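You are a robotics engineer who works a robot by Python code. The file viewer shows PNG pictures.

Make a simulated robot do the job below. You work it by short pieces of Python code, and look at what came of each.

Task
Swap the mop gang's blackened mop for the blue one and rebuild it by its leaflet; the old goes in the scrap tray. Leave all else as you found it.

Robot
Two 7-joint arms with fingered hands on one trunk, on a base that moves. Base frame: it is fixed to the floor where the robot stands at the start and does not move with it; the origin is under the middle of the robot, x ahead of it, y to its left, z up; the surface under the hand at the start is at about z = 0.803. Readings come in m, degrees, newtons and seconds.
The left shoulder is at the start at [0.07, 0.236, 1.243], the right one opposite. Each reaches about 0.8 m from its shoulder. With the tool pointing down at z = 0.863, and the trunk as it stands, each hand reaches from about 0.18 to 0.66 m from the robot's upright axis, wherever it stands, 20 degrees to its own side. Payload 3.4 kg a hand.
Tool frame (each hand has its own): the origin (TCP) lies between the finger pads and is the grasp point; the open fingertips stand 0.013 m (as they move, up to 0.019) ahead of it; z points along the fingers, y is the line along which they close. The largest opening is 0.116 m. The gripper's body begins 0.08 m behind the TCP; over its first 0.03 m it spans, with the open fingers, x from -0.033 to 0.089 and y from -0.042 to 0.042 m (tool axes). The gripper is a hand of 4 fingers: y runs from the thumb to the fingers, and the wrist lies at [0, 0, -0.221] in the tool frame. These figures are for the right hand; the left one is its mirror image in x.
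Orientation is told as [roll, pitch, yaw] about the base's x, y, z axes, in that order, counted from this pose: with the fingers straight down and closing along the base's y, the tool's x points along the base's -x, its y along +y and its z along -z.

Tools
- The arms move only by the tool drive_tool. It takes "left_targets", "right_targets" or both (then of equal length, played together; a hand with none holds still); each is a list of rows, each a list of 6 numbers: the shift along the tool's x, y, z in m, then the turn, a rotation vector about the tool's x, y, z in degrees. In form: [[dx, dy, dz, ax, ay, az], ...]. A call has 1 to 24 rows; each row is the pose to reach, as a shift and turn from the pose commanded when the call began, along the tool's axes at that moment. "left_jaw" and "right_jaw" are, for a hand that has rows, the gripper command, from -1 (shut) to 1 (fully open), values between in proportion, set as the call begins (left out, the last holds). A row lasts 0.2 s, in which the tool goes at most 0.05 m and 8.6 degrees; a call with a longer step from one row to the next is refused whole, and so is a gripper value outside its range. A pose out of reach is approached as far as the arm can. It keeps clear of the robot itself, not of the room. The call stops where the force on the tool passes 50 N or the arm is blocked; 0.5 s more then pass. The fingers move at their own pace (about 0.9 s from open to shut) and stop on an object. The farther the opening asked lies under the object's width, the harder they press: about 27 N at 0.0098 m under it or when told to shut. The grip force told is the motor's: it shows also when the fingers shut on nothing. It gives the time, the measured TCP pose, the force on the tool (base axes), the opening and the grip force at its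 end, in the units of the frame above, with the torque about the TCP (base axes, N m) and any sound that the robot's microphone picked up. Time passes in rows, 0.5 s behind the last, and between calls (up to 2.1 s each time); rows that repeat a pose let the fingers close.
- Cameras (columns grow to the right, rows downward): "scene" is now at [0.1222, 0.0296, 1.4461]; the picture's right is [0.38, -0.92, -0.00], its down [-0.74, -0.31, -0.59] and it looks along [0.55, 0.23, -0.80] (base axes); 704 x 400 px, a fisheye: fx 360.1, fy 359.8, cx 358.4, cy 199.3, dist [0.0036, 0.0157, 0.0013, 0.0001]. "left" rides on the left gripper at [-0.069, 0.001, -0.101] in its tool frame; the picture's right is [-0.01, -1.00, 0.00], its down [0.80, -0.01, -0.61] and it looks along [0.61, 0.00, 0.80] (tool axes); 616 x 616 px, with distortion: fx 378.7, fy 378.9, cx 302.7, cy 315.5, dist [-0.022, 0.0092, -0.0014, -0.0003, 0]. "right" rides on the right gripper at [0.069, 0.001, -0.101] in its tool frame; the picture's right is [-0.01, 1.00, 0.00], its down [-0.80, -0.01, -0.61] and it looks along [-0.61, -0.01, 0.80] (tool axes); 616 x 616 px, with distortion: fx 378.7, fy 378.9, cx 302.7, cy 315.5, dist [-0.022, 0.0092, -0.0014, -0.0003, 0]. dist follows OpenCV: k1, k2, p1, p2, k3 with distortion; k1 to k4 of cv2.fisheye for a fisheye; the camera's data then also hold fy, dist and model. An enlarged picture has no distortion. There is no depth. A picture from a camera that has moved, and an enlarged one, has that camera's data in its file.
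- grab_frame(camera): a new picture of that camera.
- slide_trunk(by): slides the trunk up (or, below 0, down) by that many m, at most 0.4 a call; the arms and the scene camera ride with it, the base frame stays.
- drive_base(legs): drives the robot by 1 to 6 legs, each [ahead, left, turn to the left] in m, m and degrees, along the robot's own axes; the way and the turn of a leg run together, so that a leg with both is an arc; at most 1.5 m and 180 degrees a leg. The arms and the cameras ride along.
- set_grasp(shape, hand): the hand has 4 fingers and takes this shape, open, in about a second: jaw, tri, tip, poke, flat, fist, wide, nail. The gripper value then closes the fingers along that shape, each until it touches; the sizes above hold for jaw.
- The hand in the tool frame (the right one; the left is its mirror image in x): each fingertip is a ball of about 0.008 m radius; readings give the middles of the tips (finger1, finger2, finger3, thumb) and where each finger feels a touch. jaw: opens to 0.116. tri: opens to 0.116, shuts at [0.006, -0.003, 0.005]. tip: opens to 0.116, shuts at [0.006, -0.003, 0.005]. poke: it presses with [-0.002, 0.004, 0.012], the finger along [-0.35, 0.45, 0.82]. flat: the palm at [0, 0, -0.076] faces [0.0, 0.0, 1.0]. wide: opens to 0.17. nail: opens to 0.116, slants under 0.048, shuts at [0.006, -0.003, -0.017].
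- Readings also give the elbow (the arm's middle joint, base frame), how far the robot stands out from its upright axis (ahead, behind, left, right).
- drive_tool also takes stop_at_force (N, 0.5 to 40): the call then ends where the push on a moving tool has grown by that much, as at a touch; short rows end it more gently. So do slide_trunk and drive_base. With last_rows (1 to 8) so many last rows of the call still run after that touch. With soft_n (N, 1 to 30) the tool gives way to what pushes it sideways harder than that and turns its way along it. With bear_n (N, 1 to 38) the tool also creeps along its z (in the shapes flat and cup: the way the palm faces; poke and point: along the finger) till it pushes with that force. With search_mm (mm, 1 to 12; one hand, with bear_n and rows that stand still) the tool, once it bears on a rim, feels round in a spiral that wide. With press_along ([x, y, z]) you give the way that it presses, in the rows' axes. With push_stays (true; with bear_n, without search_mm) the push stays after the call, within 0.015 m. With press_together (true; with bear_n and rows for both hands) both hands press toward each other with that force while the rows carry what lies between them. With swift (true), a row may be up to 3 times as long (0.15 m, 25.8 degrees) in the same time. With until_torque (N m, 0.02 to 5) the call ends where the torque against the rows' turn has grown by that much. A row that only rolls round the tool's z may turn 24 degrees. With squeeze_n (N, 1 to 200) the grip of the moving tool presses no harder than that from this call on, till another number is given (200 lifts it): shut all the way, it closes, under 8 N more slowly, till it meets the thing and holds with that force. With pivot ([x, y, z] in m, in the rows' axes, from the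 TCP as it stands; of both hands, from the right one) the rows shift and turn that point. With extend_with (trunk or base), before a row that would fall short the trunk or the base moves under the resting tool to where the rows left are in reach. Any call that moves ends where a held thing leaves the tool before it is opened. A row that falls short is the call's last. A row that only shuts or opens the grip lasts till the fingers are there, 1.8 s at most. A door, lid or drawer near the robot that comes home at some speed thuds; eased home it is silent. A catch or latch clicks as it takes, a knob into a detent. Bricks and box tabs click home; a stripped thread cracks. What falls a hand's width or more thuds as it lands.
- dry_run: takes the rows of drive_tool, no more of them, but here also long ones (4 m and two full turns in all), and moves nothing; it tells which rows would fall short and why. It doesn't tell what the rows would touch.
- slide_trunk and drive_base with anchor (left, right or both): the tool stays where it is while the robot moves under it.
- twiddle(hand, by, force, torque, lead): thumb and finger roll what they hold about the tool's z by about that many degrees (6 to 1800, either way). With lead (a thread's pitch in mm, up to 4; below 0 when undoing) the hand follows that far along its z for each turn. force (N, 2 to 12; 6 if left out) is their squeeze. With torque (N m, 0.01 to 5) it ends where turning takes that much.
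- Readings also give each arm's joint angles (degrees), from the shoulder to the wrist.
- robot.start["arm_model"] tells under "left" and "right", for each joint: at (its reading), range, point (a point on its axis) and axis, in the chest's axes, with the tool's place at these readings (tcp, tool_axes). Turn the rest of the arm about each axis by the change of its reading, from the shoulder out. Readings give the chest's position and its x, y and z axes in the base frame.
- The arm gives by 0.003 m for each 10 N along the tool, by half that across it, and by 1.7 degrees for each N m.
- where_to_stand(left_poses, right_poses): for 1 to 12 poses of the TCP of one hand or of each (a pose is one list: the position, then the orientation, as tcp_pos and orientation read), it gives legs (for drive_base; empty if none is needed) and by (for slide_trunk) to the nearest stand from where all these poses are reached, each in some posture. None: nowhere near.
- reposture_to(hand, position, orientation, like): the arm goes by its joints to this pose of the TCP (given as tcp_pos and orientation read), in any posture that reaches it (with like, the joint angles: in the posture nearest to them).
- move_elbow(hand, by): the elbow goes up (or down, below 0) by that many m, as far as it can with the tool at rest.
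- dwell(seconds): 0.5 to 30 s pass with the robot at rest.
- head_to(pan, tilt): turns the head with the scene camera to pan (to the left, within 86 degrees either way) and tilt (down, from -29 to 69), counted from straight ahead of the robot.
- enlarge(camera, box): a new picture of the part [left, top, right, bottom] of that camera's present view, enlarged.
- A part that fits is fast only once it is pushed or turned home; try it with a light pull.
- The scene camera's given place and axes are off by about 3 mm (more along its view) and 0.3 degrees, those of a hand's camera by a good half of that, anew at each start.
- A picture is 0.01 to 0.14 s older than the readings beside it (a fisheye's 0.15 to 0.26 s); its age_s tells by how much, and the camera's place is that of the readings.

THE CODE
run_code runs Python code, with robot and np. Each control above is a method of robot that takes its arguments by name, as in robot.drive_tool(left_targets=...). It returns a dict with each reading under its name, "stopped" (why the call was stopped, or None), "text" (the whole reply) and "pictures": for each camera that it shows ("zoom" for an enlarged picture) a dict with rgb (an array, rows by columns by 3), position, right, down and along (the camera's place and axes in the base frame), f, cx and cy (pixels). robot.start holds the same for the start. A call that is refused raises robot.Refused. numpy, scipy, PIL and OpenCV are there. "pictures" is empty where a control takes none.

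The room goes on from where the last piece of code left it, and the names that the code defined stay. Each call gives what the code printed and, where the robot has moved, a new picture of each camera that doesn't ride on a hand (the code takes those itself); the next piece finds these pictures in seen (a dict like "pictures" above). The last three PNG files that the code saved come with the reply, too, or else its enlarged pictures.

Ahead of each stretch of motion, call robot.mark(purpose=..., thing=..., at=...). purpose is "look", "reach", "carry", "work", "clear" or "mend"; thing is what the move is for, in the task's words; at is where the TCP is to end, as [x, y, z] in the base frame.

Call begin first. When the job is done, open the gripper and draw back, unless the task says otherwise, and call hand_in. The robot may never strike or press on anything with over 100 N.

Request:
begin()

```text
The code runs in /workdir/runs/start0.
clock: 0.0
left_tcp_pos: [0.4683, 0.3214, 1.2997]
left_orientation: [-0.1, 0.0, 0.0]
left_force: [0.1, -0.2, 0.9]
left_ft_torque: [0.0, 0.02, -0.03]
left_width: 0.1156
left_gripper_force: 0.1
left_shape: jaw
left_fingertips: [[-0.0191, 0.0656, 0.005], [0.0193, 0.0664, 0.0046], [0.0193, -0.0656, 0.0056], [-0.0188, -0.0659, 0.0052]]
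left_joint angles: [-20.5, 144.7, 31.0, 76.2, -40.8, 99.1, -74.1]
left_elbow: [0.1751, 0.3823, 1.4539]
right_tcp_pos: [0.4733, -0.0332, 1.2763]
right_orientation: [-0.1, -0.1, 0.0]
right_force: [-0.1, -0.3, 0.3]
right_ft_torque: [0.06, 0.01, -0.02]
right_width: 0.1158
right_gripper_force: 0.2
right_shape: jaw
right_fingertips: [[0.0187, 0.0665, 0.0051], [-0.0191, 0.0664, 0.0051], [-0.0194, -0.0662, 0.0053], [0.0187, -0.0664, 0.0053]]
right_joint angles: [114.2, 10.7, -76.4, 65.9, 105.9, -115.2, -28.3]
right_elbow: [0.3154, -0.26, 1.3618]
trunk travel left (down, up): [-0.75, 0.19]
robot x, y, heading: [0.0004, 0.0007, 0.0]
stands out: [0.564, 0.263, 0.457, 0.33]
chest position: [0.0047, 0.0015, 1.2445]
chest axes: [[1.0, 0.0, -0.0028], [0.0, 1.0, -0.0009], [0.0028, 0.0009, 1.0]]
head pan, tilt: [22.5, 53.4]
at 0 s; pictures: scene
```

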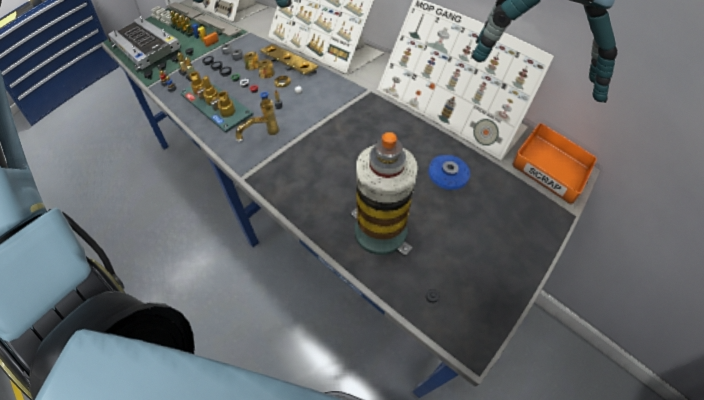

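```python
from PIL import Image
import cv2, os
print(robot.start.keys())
print(robot.start['arm_model'])
p=robot.start['pictures']['scene']
print({k:v for k,v in p.items() if k!='rgb'})
def sv(rgb,name,scale=1):
    im=Image.fromarray(np.asarray(rgb).astype(np.uint8))
    if scale!=1: im=im.resize((int(im.width*scale),int(im.height*scale)),Image.LANCZOS)
    im.save(name)
r1=robot.enlarge(camera='scene',box=[370,0,560,170])
r2=robot.enlarge(camera='scene',box=[320,115,480,275])
print(r1['text'])
print({k:(v if k!='rgb' else v.shape) for k,v in r1['pictures']['zoom'].items()})
```

```text
dict_keys(['stopped', 'text', 'clock', 'left_tcp_pos', 'left_orientation', 'left_force', 'left_ft_torque', 'left_width', 'left_gripper_force', 'left_shape', 'left_fingertips', 'left_joint angles', 'left_elbow', 'right_tcp_pos', 'right_orientation', 'right_force', 'right_ft_torque', 'right_width', 'right_gripper_force', 'right_shape', 'right_fingertips', 'right_joint angles', 'right_elbow', 'trunk travel left (down, up)', 'robot x, y, heading', 'stands out', 'chest position', 'chest axes', 'head pan, tilt', 'pictures', 'arm_model'])
{'left': {'at': [-20.54, 144.65, 30.99, 76.23, -40.83, 99.14, -74.14], 'range': [[-66.0, 170.0], [-23.0, 147.0], [-147.0, 147.0], [2.0, 144.0], [-164.0, 164.0], [-115.0, 115.0], [-172.0, 172.0]], 'point': [[0.0665, 0.168, 0.0004], [0.0665, 0.2349, 0.0005], [0.0898, 0.2823, 0.0633], [0.1702, 0.3809, 0.2092], [0.2641, 0.3736, 0.2465], [0.4599, 0.3178, 0.2801], [0.4601, 0.3179, 0.2251]], 'axis': [[0.0, -1.0, -0.0009], [0.9374, 0.0003, -0.3482], [-0.284, -0.5778, -0.7651], [0.3099, 0.6998, -0.6436], [-0.9489, 0.2703, -0.163], [0.2736, 0.9618, 0.002], [-0.0046, -0.0007, 1.0]], 'slides': [False, False, False, False, False, False, False], 'tcp': [0.4609, 0.318, 0.0587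], 'tool_axes': [[-1.0, 0.0003, -0.0046], [0.0003, 1.0, 0.0007], [0.0046, 0.0007, -1.0]]}, 'right': {'at': [114.18, 10.67, -76.45, 65.93, 105.94, -115.2, -28.27], 'range': [[-66.0, 170.0], [-23.0, 147.0], [-147.0, 147.0], [2.0, 144.0], [-164.0, 164.0], [-115.0, 115.0], [-172.0, 172.0]], 'point': [[0.0665, -0.1703, 0.0001], [0.0665, -0.2372, 0.0001], [0.14, -0.2525, 0.0333], [0.3133, -0.2606, 0.1191], [0.3774, -0.1993, 0.1679], [0.4655, -0.0349, 0.2564], [0.4657, -0.0349, 0.2014]], 'axis': [[0.0, -1.0, -0.0009], [0.4122, 0.0008, -0.9111], [0.8954, -0.1855, 0.4049], [-0.4402, -0.2311, 0.8677], [0.4267, 0.7964, 0.4286], [0.8806, -0.4739, 0.004], [0.0049, 0.0008, -1.0]], 'slides': [False, False, False, False, False, False, False], 'tcp': [0.4665, -0.0347, 0.0349], 'tool_axes': [[-1.0, 0.0003, -0.0049], [0.0003, 1.0, 0.0008], [0.0049, 0.0008, -1.0]]}}
{'position': array([0.1222, 0.0296, 1.4461]), 'right': array([ 3.832e-01, -9.237e-01, -2.000e-04]), 'down': array([-0.7434, -0.3083, -0.5935]), 'along': array([ 0.5481,  0.2276, -0.8048]), 'f': 360.1, 'cx': 358.4, 'cy': 199.3, 'fy': 359.8, 'dist': array([0.0036, 0.0157, 0.0013, 0.0001]), 'model': 'fisheye', 'age_s': 0.249}
2.91 times; it has an f, cx and cy of its own
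{'position': array([0.1222, 0.0296, 1.4461]), 'right': array([ 3.832e-01, -9.237e-01, -2.000e-04]), 'down': array([-0.7434, -0.3083, -0.5935]), 'along': array([ 0.5481,  0.2276, -0.8048]), 'f': 1047.0, 'cx': -33.8, 'cy': 759.5, 'age_s': 0.249, 'rgb': (704, 704, 3)}
at 0 s; pictures: 002_zoom.png, 003_zoom.png
```

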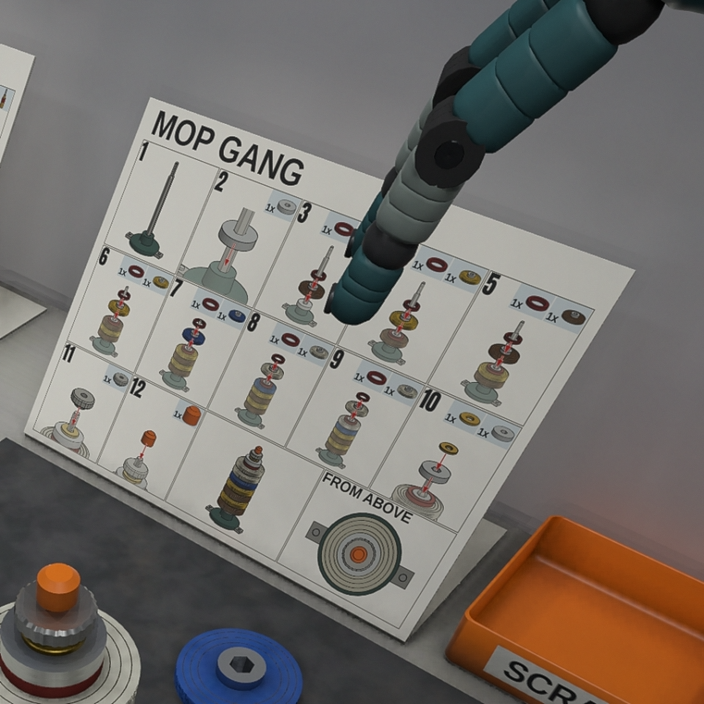

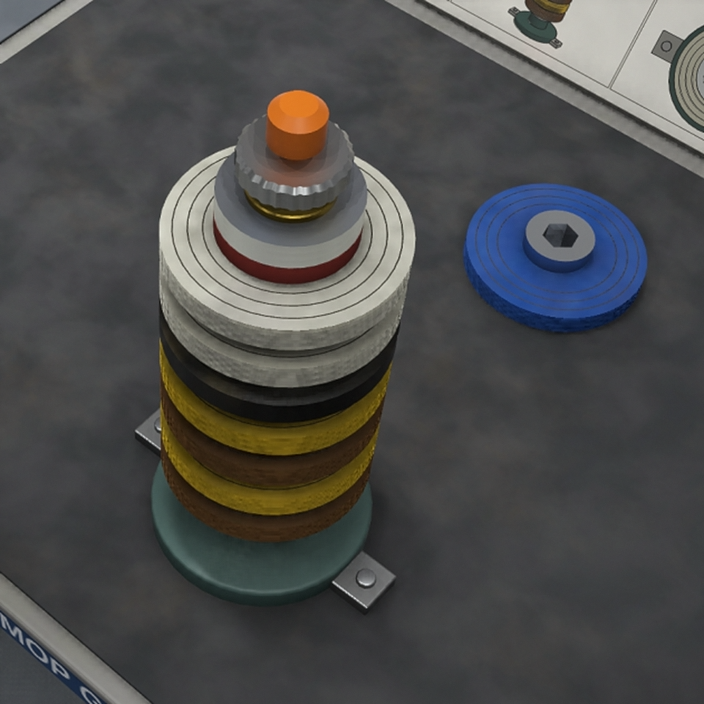

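```python
for i,b in enumerate([[385,15,465,95],[440,45,540,125],[378,55,458,135]]):
    r=robot.enlarge(camera='scene',box=b); print(r['text'])
```

```text
6.97 times; it has an f, cx and cy of its own
5.49 times; it has an f, cx and cy of its own
7.29 times; it has an f, cx and cy of its own
at 0 s; pictures: 004_zoom.png, 005_zoom.png, 006_zoom.png
```

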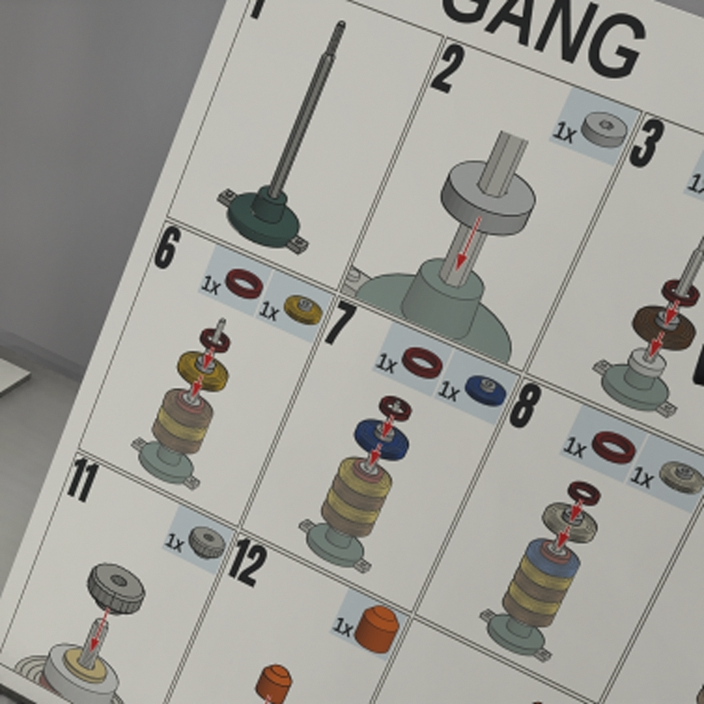

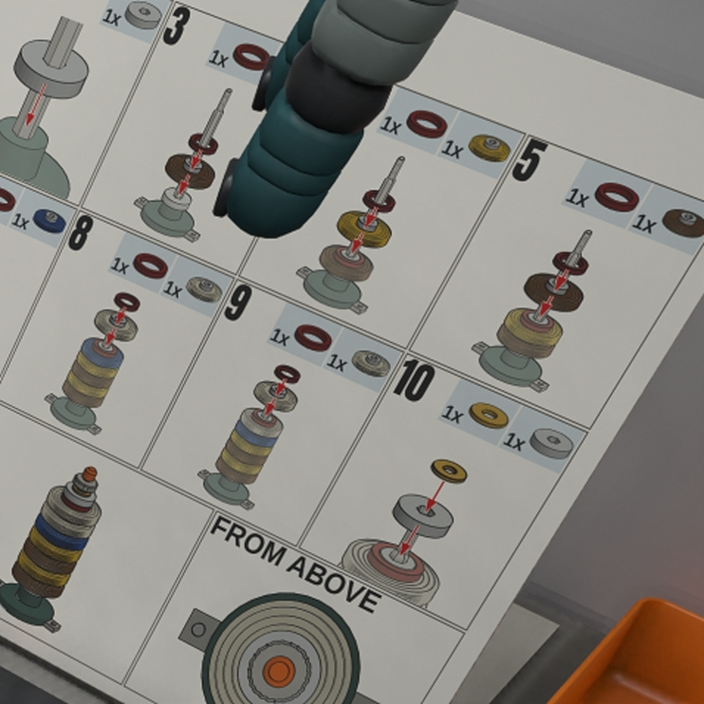

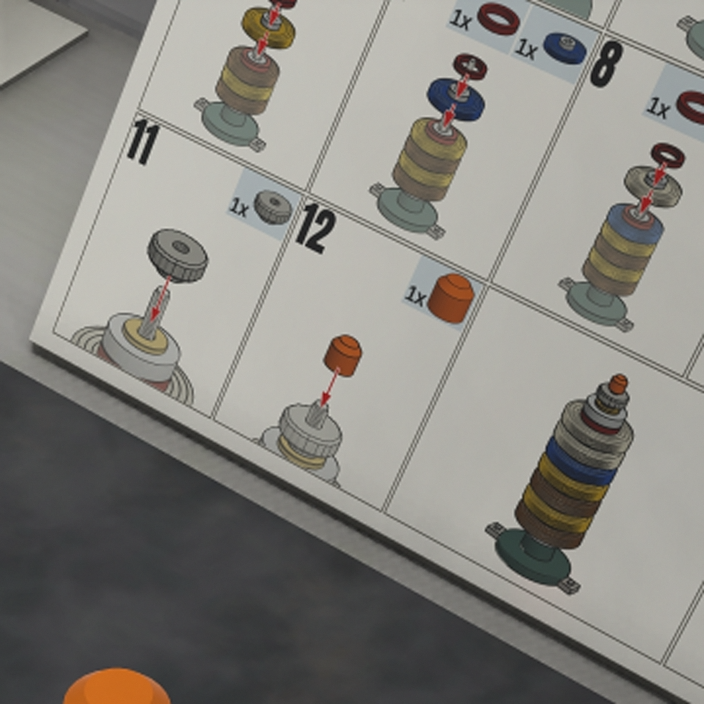

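```python
L=robot.grab_frame(camera='left')['pictures']['left']
R=robot.grab_frame(camera='right')['pictures']['right']
sv(L['rgb'],'L.png');sv(R['rgb'],'R.png')
for p in (L,R): print({k:v for k,v in p.items() if k!='rgb'})
```

```text
{'position': array([0.5373, 0.321 , 1.4011]), 'right': array([ 7.6e-03, -1.0e+00,  6.0e-04]), 'down': array([-0.7941, -0.0056,  0.6077]), 'along': array([-0.6076, -0.0051, -0.7942]), 'f': 378.7, 'cx': 302.7, 'cy': 315.5, 'fy': 378.9, 'dist': array([-0.022 ,  0.0092, -0.0014, -0.0003,  0.    ]), 'model': 'radial', 'age_s': 0.042}
{'position': array([ 0.4052, -0.0317,  1.3771]), 'right': array([ 9.4e-03,  1.0e+00, -8.0e-04]), 'down': array([ 0.7957, -0.007 ,  0.6057]), 'along': array([ 0.6057, -0.0063, -0.7957]), 'f': 378.7, 'cx': 302.7, 'cy': 315.5, 'fy': 378.9, 'dist': array([-0.022 ,  0.0092, -0.0014, -0.0003,  0.    ]), 'model': 'radial', 'age_s': 0.023}
at 0 s; pictures: L.png, R.png
```

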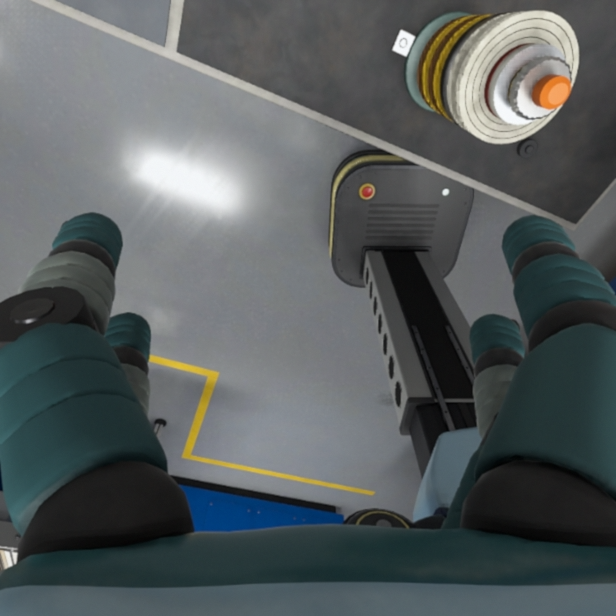

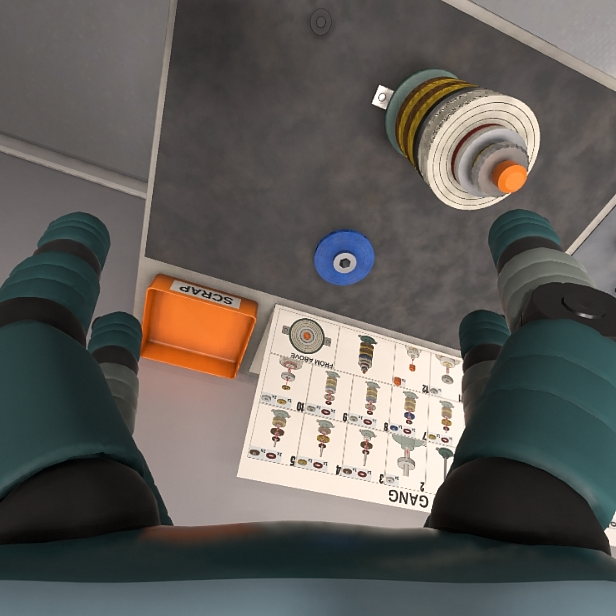

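```python
ZL=robot.enlarge(camera='left',box=[385,0,595,170])['pictures']['zoom']
ZR=robot.enlarge(camera='right',box=[360,50,560,230])['pictures']['zoom']
ZS=robot.enlarge(camera='scene',box=[345,122,430,207])['pictures']['zoom']
for p in (ZL,ZR,ZS): print({k:(v if k!='rgb' else v.shape) for k,v in p.items()})
```

```text
{'position': array([0.5373, 0.321 , 1.4011]), 'right': array([ 7.6e-03, -1.0e+00,  6.0e-04]), 'down': array([-0.7941, -0.0056,  0.6077]), 'along': array([-0.6076, -0.0051, -0.7942]), 'f': 1093.8, 'cx': -238.6, 'cy': 927.2, 'age_s': 0.042, 'rgb': (616, 616, 3)}
{'position': array([ 0.4052, -0.0317,  1.3771]), 'right': array([ 9.4e-03,  1.0e+00, -8.0e-04]), 'down': array([ 0.7957, -0.007 ,  0.6057]), 'along': array([ 0.6057, -0.0063, -0.7957]), 'f': 1149.2, 'cx': -174.2, 'cy': 844.1, 'age_s': 0.023, 'rgb': (616, 616, 3)}
{'position': array([0.1222, 0.0296, 1.4461]), 'right': array([ 3.832e-01, -9.237e-01, -2.000e-04]), 'down': array([-0.7434, -0.3083, -0.5935]), 'along': array([ 0.5481,  0.2276, -0.8048]), 'f': 2626.2, 'cx': 133.0, 'cy': 613.5, 'age_s': 0.249, 'rgb': (704, 704, 3)}
at 0 s; pictures: 009_zoom.png, 010_zoom.png, 011_zoom.png
```

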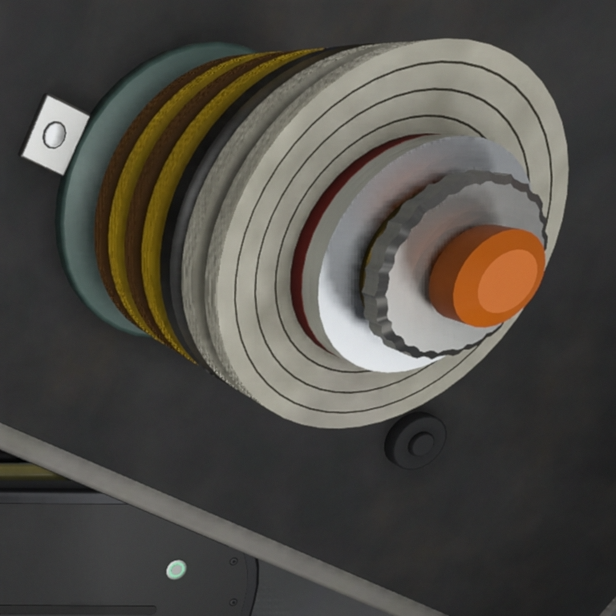

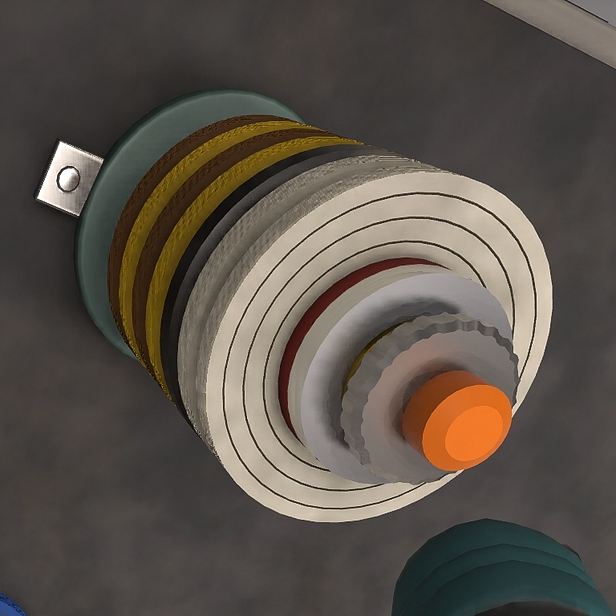

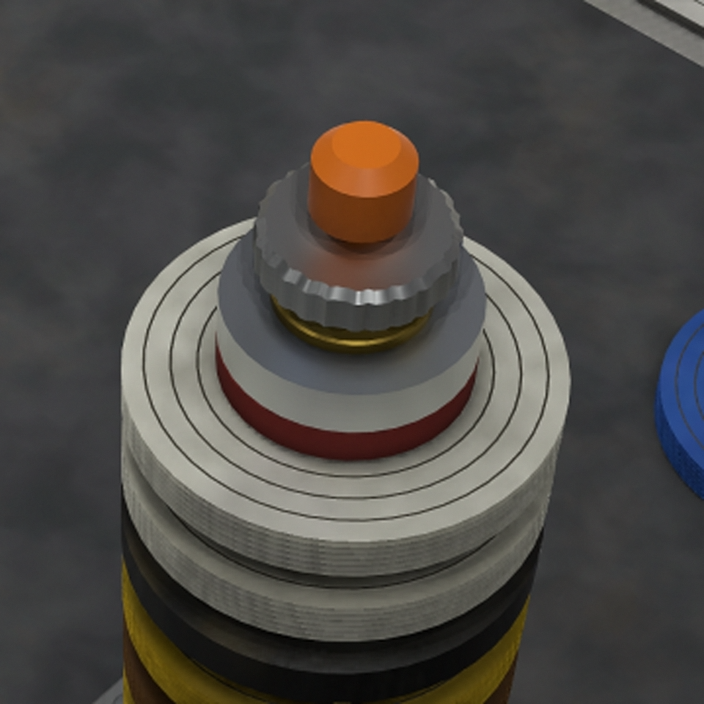

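```python
from scipy.optimize import least_squares
from scipy.spatial.transform import Rotation as Rot
def ray(p,u,v):
    f=p['f'];fy=p.get('fy',f)
    K=np.array([[f,0,p['cx']],[0,fy,p['cy']],[0,0,1.]])
    m=p.get('model')
    pt=np.array([[[u,v]]],float)
    if m=='fisheye': x,y=cv2.fisheye.undistortPoints(pt,K,np.array(p['dist'],float))[0,0]
    elif m: x,y=cv2.undistortPoints(pt,K,np.array(p['dist'],float))[0,0]
    else: x,y=(u-p['cx'])/f,(v-p['cy'])/fy
    d=x*np.array(p['right'])+y*np.array(p['down'])+np.array(p['along'])
    return np.array(p['position'],float),d/np.linalg.norm(d)
def proj(p,P):
    P=np.atleast_2d(P)-np.array(p['position'])
    A=np.stack([p['right'],p['down'],p['along']],1)
    c=np.linalg.solve(A,P.T).T
    f=p['f'];fy=p.get('fy',f)
    K=np.array([[f,0,p['cx']],[0,fy,p['cy']],[0,0,1.]])
    m=p.get('model')
    if m=='fisheye': return cv2.fisheye.projectPoints(c.reshape(-1,1,3),np.zeros(3),np.zeros(3),K,np.array(p['dist'],float))[0].reshape(-1,2)
    if m: return cv2.projectPoints(c.reshape(-1,1,3),np.zeros(3),np.zeros(3),K,np.array(p['dist'],float))[0].reshape(-1,2)
    return np.stack([f*c[:,0]/c[:,2]+p['cx'],fy*c[:,1]/c[:,2]+p['cy']],1)
def tri(obs):
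    A=np.zeros((3,3));b=np.zeros(3);rs=[]
    for p,u,v in obs:
        o,d=ray(p,u,v);M=np.eye(3)-np.outer(d,d);A+=M;b+=M@o;rs.append((o,M))
    X=np.linalg.solve(A,b)
    return X,[round(float(np.linalg.norm(M@(X-o))),4) for o,M in rs]
def onz(p,u,v,z):
    o,d=ray(p,u,v);return o+d*(z-o[2])/d[2]
np.set_printoptions(precision=4,suppress=True)
print('cap top',tri([(ZL,508,281),(ZR,473,432),(ZS,365,147)]))
print('cap top LR',tri([(ZL,508,281),(ZR,473,432)]))
S0=robot.start['pictures']['scene']
ZG=r2['pictures']['zoom']
print('bolt R',tri([(ZR,68,178),(ZG,366,577)]))
print('blue',tri([(R,345,263),(ZG,560,235)]))
print('knob',tri([(R,320,21),(S0,432,295),(ZL,422,443)]))
def circ(c,r,n=90):
    t=np.linspace(0,2*np.pi,n);return np.stack([c[0]+r*np.cos(t),c[1]+r*np.sin(t),np.full(n,c[2])],1)
def fitc(obs,x0,fix={}):
    # obs: list of (pic,[(u,v)..]); horizontal circle x,y,z,r
    idx=[i for i in range(4) if i not in fix]
    def full(x):
        y=np.array(x0,float);y[idx]=x
        for k,v in fix.items(): y[k]=v
        return y
    def res(x):
        y=full(x);o=[]
        for p,pts in obs:
            for u,v in pts:
                P=onz(p,u,v,y[2]);o.append(np.hypot(*(P[:2]-y[:2]))-y[3])
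        return o
    s=least_squares(res,np.array(x0,float)[idx]);return full(s.x),np.round(np.std(s.fun),5)
print('white top',fitc([(ZL,[(450,39),(567,170),(335,428),(218,300),(290,116),(500,340)]),(ZR,[(420,172),(552,305),(330,521),(206,390),(280,232)]),(ZS,[(122,365),(570,385),(345,541),(200,496),(490,496),(240,222)])],[.45,.12,1.05,.05]))
print('flange top',fitc([(ZL,[(318,285),(387,372),(450,135),(360,185)]),(ZR,[(300,390),(340,315),(430,274),(513,330),(360,482)]),(ZS,[(218,295),(486,298),(350,396),(265,372),(440,372)])],[.45,.12,1.07,.03]))
print('nut top',fitc([(ZL,[(388,290),(440,353),(490,181),(546,230),(420,215)]),(ZR,[(362,420),(400,355),(470,330),(518,380),(420,482)]),(ZS,[(257,228),(463,232),(358,291),(290,273),(430,271)])],[.45,.12,1.09,.02]))
```

```text
cap top (array([0.4995, 0.1328, 1.0796]), [0.0024, 0.0013, 0.0033])
cap top LR (array([0.5003, 0.1314, 1.0816]), [0.0001, 0.0001])
bolt R (array([0.4778, 0.0725, 0.8113]), [0.0014, 0.0014])
blue (array([0.7229, 0.0382, 0.8157]), [0.0021, 0.0021])
knob (array([ 0.3983, -0.0094,  0.8183]), [0.0024, 0.0043, 0.0024])
white top (array([0.4995, 0.1329, 1.0142, 0.0498]), np.float64(0.00163))
flange top (array([0.4997, 0.1334, 1.0349, 0.0288]), np.float64(0.00158))
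nut top (array([0.4996, 0.133 , 1.0586, 0.0205]), np.float64(0.00197))
at 0 s; pictures: none, as the robot has not moved
```

```python
zt=0.803
for n,(u,v) in dict(matFL=(245,179),matFR=(479,377),matBR=(576,216),matBL=(369,92),tabFR=(478,385),tabBR=(601,166),leafL=(378,88),leafR=(501,159),leg=(440,375)).items():
    print(n,onz(S0,u,v,zt))
for n,(u,v) in dict(matBR=(146,257),leafR=(251,371),leafFR=(276,305),trayA=(147,290),trayB=(257,303),trayC=(236,378),trayD=(141,356)).items():
    print('R',n,onz(R,u,v,zt),onz(R,u,v,zt+0.035))
ZB=robot.enlarge(camera='right',box=[305,217,385,297])['pictures']['zoom']
ZBS=robot.enlarge(camera='scene',box=[415,137,485,207])['pictures']['zoom']
ZT=robot.enlarge(camera='scene',box=[500,110,610,220])['pictures']['zoom']
```

```text
matFL [0.5119 0.4861 0.803 ]
matFR [ 0.2791 -0.1376  0.803 ]
matBR [ 0.7162 -0.2966  0.803 ]
matBL [0.9366 0.3337 0.803 ]
tabFR [ 0.2643 -0.1401  0.803 ]
tabBR [ 0.934  -0.3819  0.803 ]
leafL [0.9664 0.3163 0.803 ]
leafR [ 0.8201 -0.0784  0.803 ]
leg [ 0.2608 -0.0678  0.803 ]
R matBR [ 0.7144 -0.3031  0.803 ] [ 0.6955 -0.2866  0.838 ]
R leafR [ 0.991  -0.1487  0.803 ] [ 0.9553 -0.1415  0.838 ]
R leafFR [ 0.8172 -0.0858  0.803 ] [ 0.7921 -0.0825  0.838 ]
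R trayA [ 0.7817 -0.3189  0.803 ] [ 0.7587 -0.3013  0.838 ]
R trayB [ 0.8123 -0.1209  0.803 ] [ 0.7875 -0.1155  0.838 ]
R trayC [ 1.0124 -0.1835  0.803 ] [ 0.9754 -0.1742  0.838 ]
R trayD [ 0.9456 -0.3743  0.803 ] [ 0.9126 -0.3534  0.838 ]
at 0 s; pictures: 012_zoom.png, 013_zoom.png, 014_zoom.png
```

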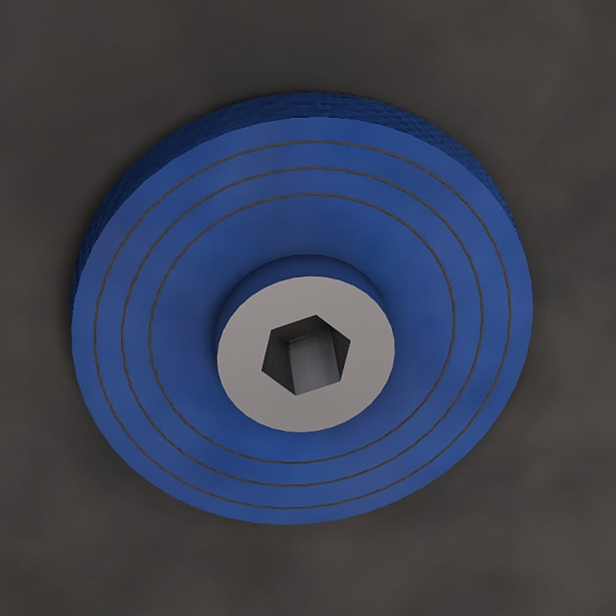

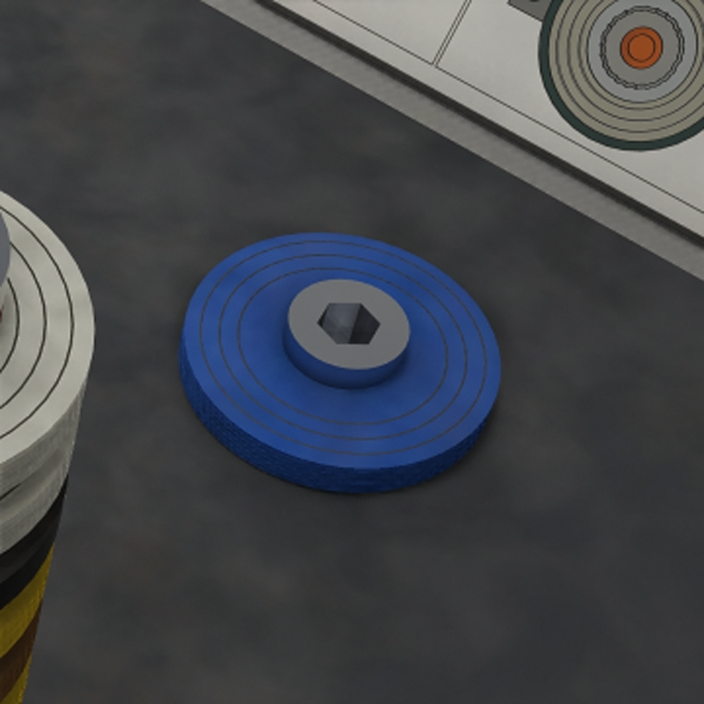

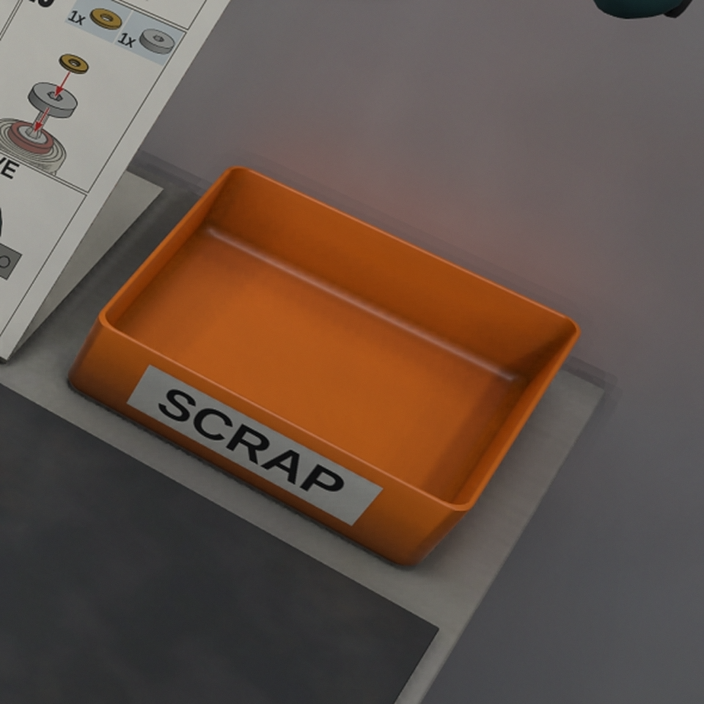

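```python
print('blue top',fitc([(ZB,[(72,345),(310,117),(533,300),(280,524),(150,170),(450,470)]),(ZBS,[(183,335),(325,233),(501,372),(360,467),(240,425)])],[.72,.04,.815,.05]))
print('blue top R r=.05',fitc([(ZB,[(72,345),(310,117),(533,300),(280,524),(150,170),(450,470)])],[.72,.04,.815,.05],{3:.05}))
print('blue hub',fitc([(ZB,[(217,360),(310,277),(395,348),(300,432)]),(ZBS,[(288,320),(347,280),(410,328),(352,368)])],[.72,.04,.825,.018]))
hx=[(317,315),(350,343),(340,383),(296,395),(262,370),(273,328)]
H=np.array([onz(ZB,u,v,0.825) for u,v in hx]);c=H.mean(0);print(c,np.linalg.norm(H-c,axis=1),np.degrees(np.arctan2(*(H-c)[:,1::-1].T))%60)
hx=[(317,322),(331,303),(361,303),(381,325),(367,344),(336,344)]
H=np.array([onz(ZBS,u,v,0.825) for u,v in hx]);c=H.mean(0);print(c,np.linalg.norm(H-c,axis=1),np.degrees(np.arctan2(*(H-c)[:,1::-1].T))%60)
for n,a,b in [('FR',(466,511),(147,290)),('FL',(99,319),(248,313)),('BL',(236,166),(235,378)),('BR',(581,326),(141,356))]:
    print(n,tri([(ZT,*a),(R,*b)]))
# heights along front edge
def zat(p,u,v,c,r):
    o,d=ray(p,u,v);a=d[:2]@d[:2];b=2*d[:2]@(o[:2]-c);cc=(o[:2]-c)@(o[:2]-c)-r*r
    t=(-b-np.sqrt(b*b-4*a*cc))/(2*a);return (o+t*d)[2]
cS,_=fitc([(ZS,[(122,365),(570,385),(345,541),(200,496),(490,496),(240,222)])],[.45,.12,1.015,.05],{3:.05});print(cS)
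for v in (541,577,604,641,668,700): print(v,zat(ZS,345,v,cS[:2],.05))
for n,v,r in (('capTopEdge',197,.011),('capBot',242,.011),('nutTop',291,.0205),('nutBot',331,.0205),('washTop',340,.0165),('washBot',352,.0165),('flTop',396,.029),('flBot',433,.029),('ringBot',460,.029)): print(n,zat(ZS,355,v,cS[:2],r))
for n,(u0,v0,u1,v1,z) in dict(cap=(310,165,419,165,1.078),nut=(255,232,464,235,1.058),wash=(272,300,433,305,1.04),fl=(218,297,486,298,1.035),ring=(215,340,479,345,1.022)).items(): print(n,np.linalg.norm(onz(ZS,u0,v0,z)-onz(ZS,u1,v1,z)))
```

```text
blue top (array([0.7198, 0.0373, 0.8085, 0.0506]), np.float64(0.0017))
blue top R r=.05 (array([0.7139, 0.0341, 0.8193, 0.05  ]), np.float64(0.0004))
blue hub (array([0.723 , 0.0379, 0.8159, 0.0193]), np.float64(0.0015))
[0.7171 0.0349 0.825 ] [0.0101 0.0097 0.0102 0.0098 0.01   0.0102] [50.2501 48.4076 48.68   50.1196 49.8764 47.6884]
[0.7148 0.0398 0.825 ] [0.0099 0.0096 0.0101 0.01   0.0096 0.0101] [49.0991 49.054  51.3817 48.7311 49.4177 50.572 ]
FR (array([ 0.7526, -0.2922,  0.8458]), [0.0047, 0.0047])
FL (array([ 0.7848, -0.1164,  0.871 ]), [0.0106, 0.0106])
BL (array([ 0.9715, -0.1724,  0.8419]), [0.0028, 0.0028])
BR (array([ 0.9003, -0.343 ,  0.8499]), [0.0029, 0.0029])
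[0.5061 0.1378 1.0036 0.05  ]
541 1.0028587461228466
577 0.9901473703542907
604 0.9802939921715019
641 0.9663202252483016
668 0.9557610163276857
700 0.9428277937556837
capTopEdge 1.0663660291138892
capBot 1.0535600557488696
nutTop 1.0489532805197541
nutBot 1.0368458595397088
washTop 1.0296730507924645
washBot 1.0258679461446385
flTop 1.0258775583470907
flBot 1.0137985184931186
ringBot 1.0046955993802933
cap 0.021718407914700574
nut 0.04292572270696612
wash 0.03385366974028303
fl 0.05718899547764664
ring 0.05728409966309337
at 0 s; pictures: none, as the robot has not moved
```

```python
for z in (0.0,0.15,0.25):
    print(z,[onz(L,u,v,z)[:2] for u,v in [(331,200),(345,158),(385,151),(472,200),(340,280),(455,265)]])
print('legs floor',onz(S0,252,245,0),onz(S0,165,150,0),onz(S0,418,395,0.3),onz(S0,418,395,0.5))
print(robot.where_to_stand(right_poses=[[0.5,0.132,1.12,0,0,0],[0.5,0.132,1.0,0,0,0],[0.717,0.036,0.815,0,0,0],[0.6,-0.1,0.815,0,0,0]]))
AM=robot.start['arm_model']
def fk(hand,q,chest=None,axes=None):
    m=AM[hand];Rm=np.eye(3);t=np.zeros(3);pts=[]
    for i in range(7):
        a=np.array(m['axis'][i]);a=a/np.linalg.norm(a);p=np.array(m['point'][i])
        pts.append(Rm@p+t)
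        Ri=Rot.from_rotvec(a*np.radians(q[i]-m['at'][i])).as_matrix()
        t=Rm@(p-Ri@p)+t;Rm=Rm@Ri
    return Rm@np.array(m['tcp'])+t,Rm@np.array(m['tool_axes']).T,np.array(pts)
print(fk('right',AM['right']['at']))
a=robot.enlarge(camera='scene',box=[280,220,500,400]); b=robot.enlarge(camera='left',box=[310,130,490,310])
```

```text
0.0 [array([0.0156, 0.2091]), array([0.1681, 0.1674]), array([0.1929, 0.0287]), array([ 0.0208, -0.3265]), array([-0.3393,  0.1513]), array([-0.2609, -0.3323])]
0.15 [array([0.0714, 0.2211]), array([0.2076, 0.1838]), array([0.2298, 0.06  ]), array([ 0.0761, -0.2572]), array([-0.2454,  0.1694]), array([-0.1754, -0.2623])]
0.25 [array([0.1087, 0.2291]), array([0.234 , 0.1948]), array([0.2544, 0.0809]), array([ 0.113, -0.211]), array([-0.1829,  0.1816]), array([-0.1185, -0.2157])]
legs floor [0.6679 0.7989 0.    ] [0.9978 1.7039 0.    ] [ 0.2856 -0.0995  0.3   ] [ 0.2571 -0.077   0.5   ]
{'stopped': None, 'text': 'legs: [[0.225, 0.225, 0.0]]\nby: 0.0', 'legs': [[0.225, 0.225, 0.0]], 'by': 0.0, 'pictures': {}}
(array([ 0.4665, -0.0347,  0.0349]), array([[-1.    ,  0.0003,  0.0049],
       [ 0.0003,  1.    ,  0.0008],
       [-0.0049,  0.0008, -1.    ]]), array([[ 0.0665, -0.1703,  0.0001],
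       [ 0.0665, -0.2372,  0.0001],
       [ 0.14  , -0.2525,  0.0333],
       [ 0.3133, -0.2606,  0.1191],
       [ 0.3774, -0.1993,  0.1679],
       [ 0.4655, -0.0349,  0.2564],
       [ 0.4657, -0.0349,  0.2014]]))
at 0 s; pictures: scene, 016_zoom.png, 017_zoom.png
```

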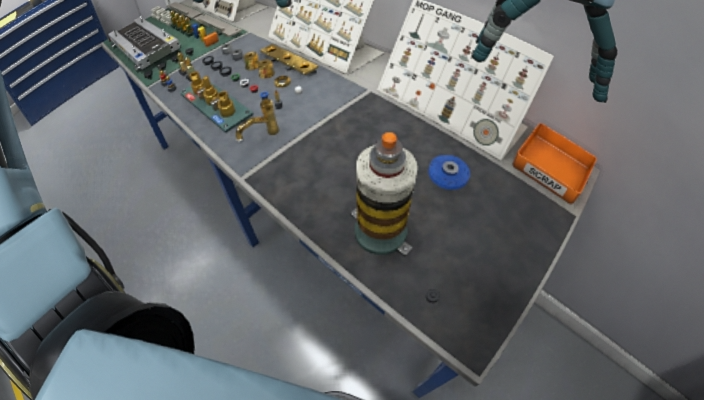

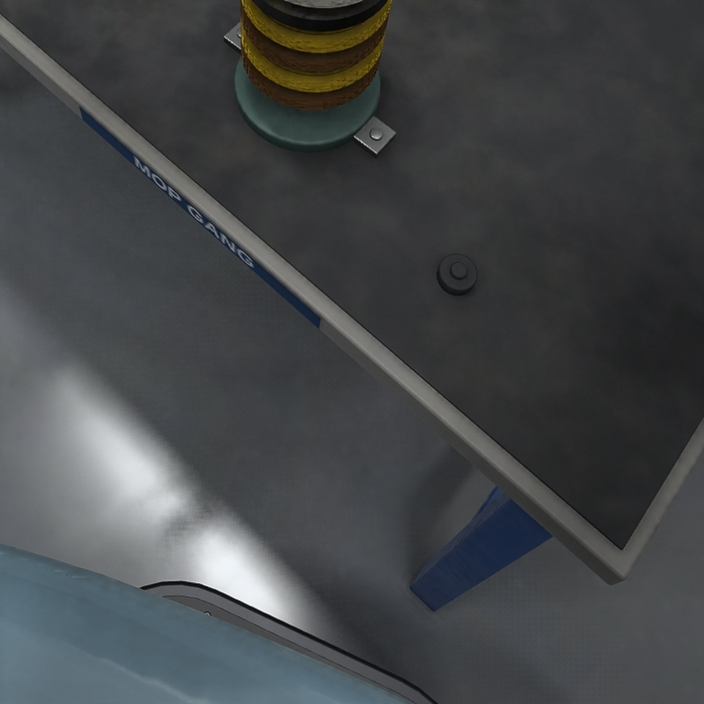

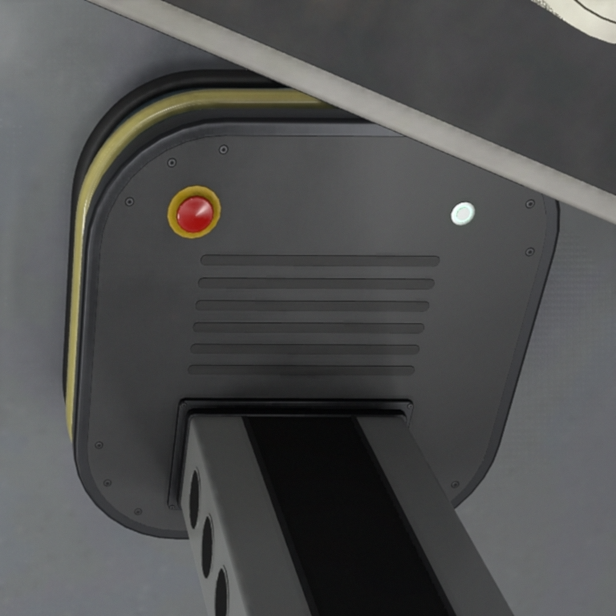

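```python
ZA=a['pictures']['zoom']
print('leg foot',onz(ZA,410,587,0),onz(ZA,435,611,0),'knob',onz(ZA,458,270,0.815))
R0=np.diag([-1.,1,-1])
def rpy2R(o): return Rot.from_euler('xyz',o,degrees=True).as_matrix()@R0
def R2rpy(Rm): return Rot.from_matrix(Rm@R0.T).as_euler('xyz',degrees=True)
def Rz(a): return Rot.from_euler('z',a,degrees=True).as_matrix()
def Rtilt(yaw,th): return rpy2R([0,-th,yaw])   # fingers lean toward heading yaw
print(Rtilt(0,45))
RNG=np.array(AM['right']['range'])
rs=np.random.RandomState(0)
def ik(hand,P,Rm,q0,free7=False,w=0.0):
    lo,hi=RNG[:,0].copy(),RNG[:,1].copy()
    def res(q):
        p,R_,_=fk(hand,q)
        return np.r_[(p-P)*100,Rot.from_matrix(R_@Rm.T).as_rotvec()*20,w*((q-(lo+hi)/2)/((hi-lo)/2))**3,1e-4*(q-q0)]
    s=least_squares(res,np.clip(q0,lo+1e-3,hi-1e-3),bounds=(lo,hi),max_nfev=80)
    p,R_,pts=fk(hand,s.x)
    return s.x,np.linalg.norm(p-P),np.degrees(np.linalg.norm(Rot.from_matrix(R_@Rm.T).as_rotvec())),pts
G=np.array([0.5,0.132])
def test(C,dz,poses):
    ch=np.array([C[0]+.005,C[1],1.2445+dz]);q=np.array(AM['right']['at'])
    for n,P,Rm in poses:
        q,e,er,pts=ik('right',np.array(P)-ch,Rm,q,w=0.05)
        print(f'{n:8s}',np.round(q),round(e,4),round(er,1),'elbow',np.round(pts[3]+ch,2))
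poses=[('hi',[*G,1.13],Rtilt(0,0)),('cap',[*G,1.07],Rtilt(0,0)),('w1',[*G,1.01],Rtilt(0,0)),('spot',[.55,-.08,.815],Rtilt(0,0)),('blue',[.717,.036,.815],Rtilt(0,0)),
('B60',[*G,.96],Rtilt(60,45)),('B60hi',[*G,1.1],Rtilt(60,45)),('B90',[*G,.96],Rtilt(90,45)),('B90hi',[*G,1.1],Rtilt(90,45)),('Btab',[.62,-.12,.82],Rtilt(30,45)),('tray',[.84,-.22,.84],Rtilt(-20,40))]
for C,dz in [((.19,.21),0.05),((.15,.19),0.05)]:
    print(C,dz);test(C,dz,poses)
```

```text
leg foot [ 0.3331 -0.1093  0.    ] [ 0.3202 -0.1456  0.    ] knob [ 0.3998 -0.0077  0.815 ]
[[-0.7071  0.      0.7071]
 [ 0.      1.      0.    ]
 [-0.7071  0.     -0.7071]]
(0.19, 0.21) 0.05
hi       [110.  38. -96. 131. 106. -84.   2.] 0.0 0.0 elbow [ 0.48 -0.17  1.37]
cap      [ 101.   37. -100.  132.   94.  -81.    4.] 0.0 0.0 elbow [ 0.49 -0.17  1.34]
w1       [  89.   37. -103.  131.   81.  -80.    5.] 0.0 0.0 elbow [ 0.5  -0.17  1.29]
spot     [ 36.  64. -76. 107.  56. -64. -42.] 0.0 0.0 elbow [ 0.35 -0.26  1.18]
blue     [ 54.  24. -78.  61.  63. -71. -53.] 0.0 0.0 elbow [ 0.48 -0.11  1.15]
B60      [ 17.  71. -65. 143.  28. -37. -72.] 0.0 0.0 elbow [ 0.31 -0.28  1.19]
B60hi    [  99.   74. -108.  144.   88.  -40.  -86.] 0.0338 10.1 elbow [ 0.36 -0.28  1.3 ]
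B90      [  52.   70.  -88.  130.   88.  -35. -135.] 0.0 0.0 elbow [ 0.36 -0.27  1.22]
B90hi    [  39.   73.  -47.  142.   99.  -57. -122.] 0.0 0.0 elbow [ 0.34 -0.28  1.23]
Btab     [  9.  74. -59.  97.  48.  -1. -78.] 0.0 0.0 elbow [ 0.29 -0.28  1.2 ]
tray     [ 39.  36. -48.  50.  29. -36. -48.] 0.0 0.0 elbow [ 0.42 -0.17  1.13]
(0.15, 0.19) 0.05
hi       [109.  32. -97. 121. 105. -85.  -3.] 0.0 0.0 elbow [ 0.46 -0.17  1.37]
cap      [ 100.   32. -100.  122.   95.  -82.   -1.] 0.0 0.0 elbow [ 0.47 -0.17  1.33]
w1       [  89.   32. -102.  120.   84.  -80.   -0.] 0.0 0.0 elbow [ 0.47 -0.17  1.29]
spot     [ 43.  57. -79.  99.  59. -66. -44.] 0.0 0.0 elbow [ 0.34 -0.26  1.17]
blue     [ 57.  11. -75.  38.  64. -70. -63.] 0.0 0.0 elbow [ 0.46 -0.07  1.15]
B60      [ 24.  62. -65. 136.  36. -41. -77.] 0.0 0.0 elbow [ 0.29 -0.28  1.16]
B60hi    [ 89.  68. -98. 144.  71. -43. -70.] 0.0139 3.8 elbow [ 0.35 -0.29  1.29]
B90      [  50.   61.  -82.  122.   90.  -40. -134.] 0.0 0.0 elbow [ 0.34 -0.27  1.2 ]
B90hi    [  48.   63.  -54.  133.   97.  -60. -121.] 0.0 0.0 elbow [ 0.34 -0.28  1.21]
Btab     [ 22.  68. -68.  93.  55.  -5. -84.] 0.0 0.0 elbow [ 0.28 -0.29  1.18]
tray     [ 52.  24. -56.  25.  37. -29. -56.] 0.0 0.0 elbow [ 0.44 -0.13  1.15]
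at 0 s; pictures: none, as the robot has not moved
```

```python
ST={}
def upd(r):
    global ST
    ST=r;return r
upd(robot.start)
def brief(r=None,h='right'):
    r=r or ST
    print('t',r['clock'],'stop',r['stopped'],'pos',r[h+'_tcp_pos'],'ori',r[h+'_orientation'],'F',r[h+'_force'],'T',r[h+'_ft_torque'],'w',r[h+'_width'],'g',r[h+'_gripper_force'],'q',r[h+'_joint angles'])
robot.mark(purpose='reach',thing='mop gang',at=[0.633,0.167,1.276])
r=upd(robot.drive_base(legs=[[0.16,0.2,0]]));print(r['text'])
r=upd(robot.head_to(pan=-28,tilt=55));print(r['text'])
R1=robot.grab_frame(camera='right')['pictures']['right'];sv(R1['rgb'],'R.png')
```

```text
clock: 2.6
left_tcp_pos: [0.6243, 0.5153, 1.2989]
left_orientation: [-0.1, 0.0, 0.0]
left_force: [0.0, -0.7, 0.0]
left_ft_torque: [-0.01, 0.03, -0.01]
left_width: 0.1156
left_gripper_force: 0.1
left_shape: jaw
left_fingertips: [[-0.0191, 0.0656, 0.005], [0.0193, 0.0664, 0.0046], [0.0193, -0.0656, 0.0056], [-0.0188, -0.0659, 0.0052]]
left_joint angles: [-20.5, 144.6, 31.0, 76.2, -40.8, 99.2, -74.2]
left_elbow: [0.3314, 0.5797, 1.4522]
right_tcp_pos: [0.6309, 0.1616, 1.2755]
right_orientation: [-0.1, 0.0, 0.0]
right_force: [0.3, 0.4, -0.5]
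right_ft_torque: [0.01, 0.03, 0.03]
right_width: 0.1158
right_gripper_force: 0.1
right_shape: jaw
right_fingertips: [[0.0187, 0.0665, 0.0051], [-0.0191, 0.0664, 0.0051], [-0.0194, -0.0662, 0.0053], [0.0187, -0.0664, 0.0053]]
right_joint angles: [114.2, 10.7, -76.4, 65.9, 106.0, -115.3, -28.3]
right_elbow: [0.4742, -0.0643, 1.3627]
trunk travel left (down, up): [-0.75, 0.19]
robot x, y, heading: [0.1571, 0.1964, 0.0]
stands out: [0.563, 0.263, 0.456, 0.331]
chest position: [0.1594, 0.1956, 1.2435]
chest axes: [[1.0, 0.0011, -0.0022], [-0.0011, 1.0, -0.0002], [0.0022, 0.0002, 1.0]]
head pan, tilt: [22.5, 53.4]
clock: 4.2
left_tcp_pos: [0.6249, 0.5167, 1.2992]
left_orientation: [-0.1, 0.0, 0.0]
left_force: [0.2, -0.6, -0.2]
left_ft_torque: [-0.01, -0.04, -0.02]
left_width: 0.1156
left_gripper_force: 0.1
left_shape: jaw
left_fingertips: [[-0.0191, 0.0656, 0.005], [0.0193, 0.0664, 0.0046], [0.0193, -0.0656, 0.0056], [-0.0188, -0.0659, 0.0052]]
left_joint angles: [-20.6, 144.6, 31.0, 76.2, -40.8, 99.2, -74.2]
left_elbow: [0.3311, 0.5773, 1.4517]
right_tcp_pos: [0.6319, 0.1621, 1.2754]
right_orientation: [-0.1, 0.0, 0.0]
right_force: [-0.5, -0.2, 0.0]
right_ft_torque: [0.03, 0.0, -0.01]
right_width: 0.1158
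right_gripper_force: 0.1
right_shape: jaw
right_fingertips: [[0.0187, 0.0665, 0.0051], [-0.0191, 0.0664, 0.0051], [-0.0194, -0.0662, 0.0053], [0.0187, -0.0664, 0.0053]]
right_joint angles: [114.2, 10.6, -76.5, 65.8, 105.9, -115.3, -28.3]
right_elbow: [0.4756, -0.0632, 1.3606]
trunk travel left (down, up): [-0.75, 0.19]
robot x, y, heading: [0.1571, 0.1964, 0.0]
stands out: [0.564, 0.263, 0.457, 0.33]
chest position: [0.1611, 0.1977, 1.2432]
chest axes: [[1.0, 0.0011, -0.0029], [-0.0011, 1.0, -0.0009], [0.0029, 0.0009, 1.0]]
head pan, tilt: [-27.9, 54.9]
at 4 s; pictures: scene, R.png
```

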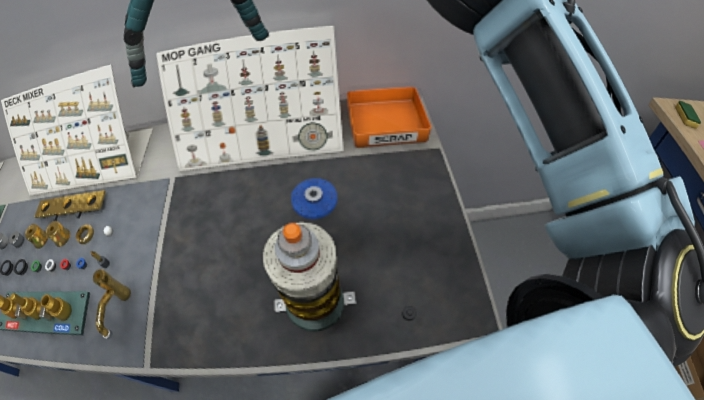

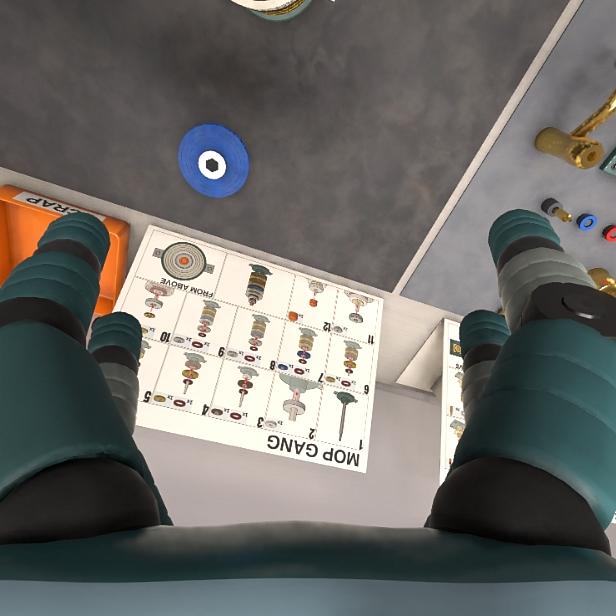

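```python
S1=seen['scene']
ZS1=robot.enlarge(camera='scene',box=[250,215,360,335])['pictures']['zoom']
ZB1=robot.enlarge(camera='right',box=[168,115,258,205])['pictures']['zoom']
Zl=robot.enlarge(camera='scene',box=[155,20,345,175])['pictures']['zoom']
```

```text
at 4 s; pictures: 023_zoom.png, 024_zoom.png, 025_zoom.png
```

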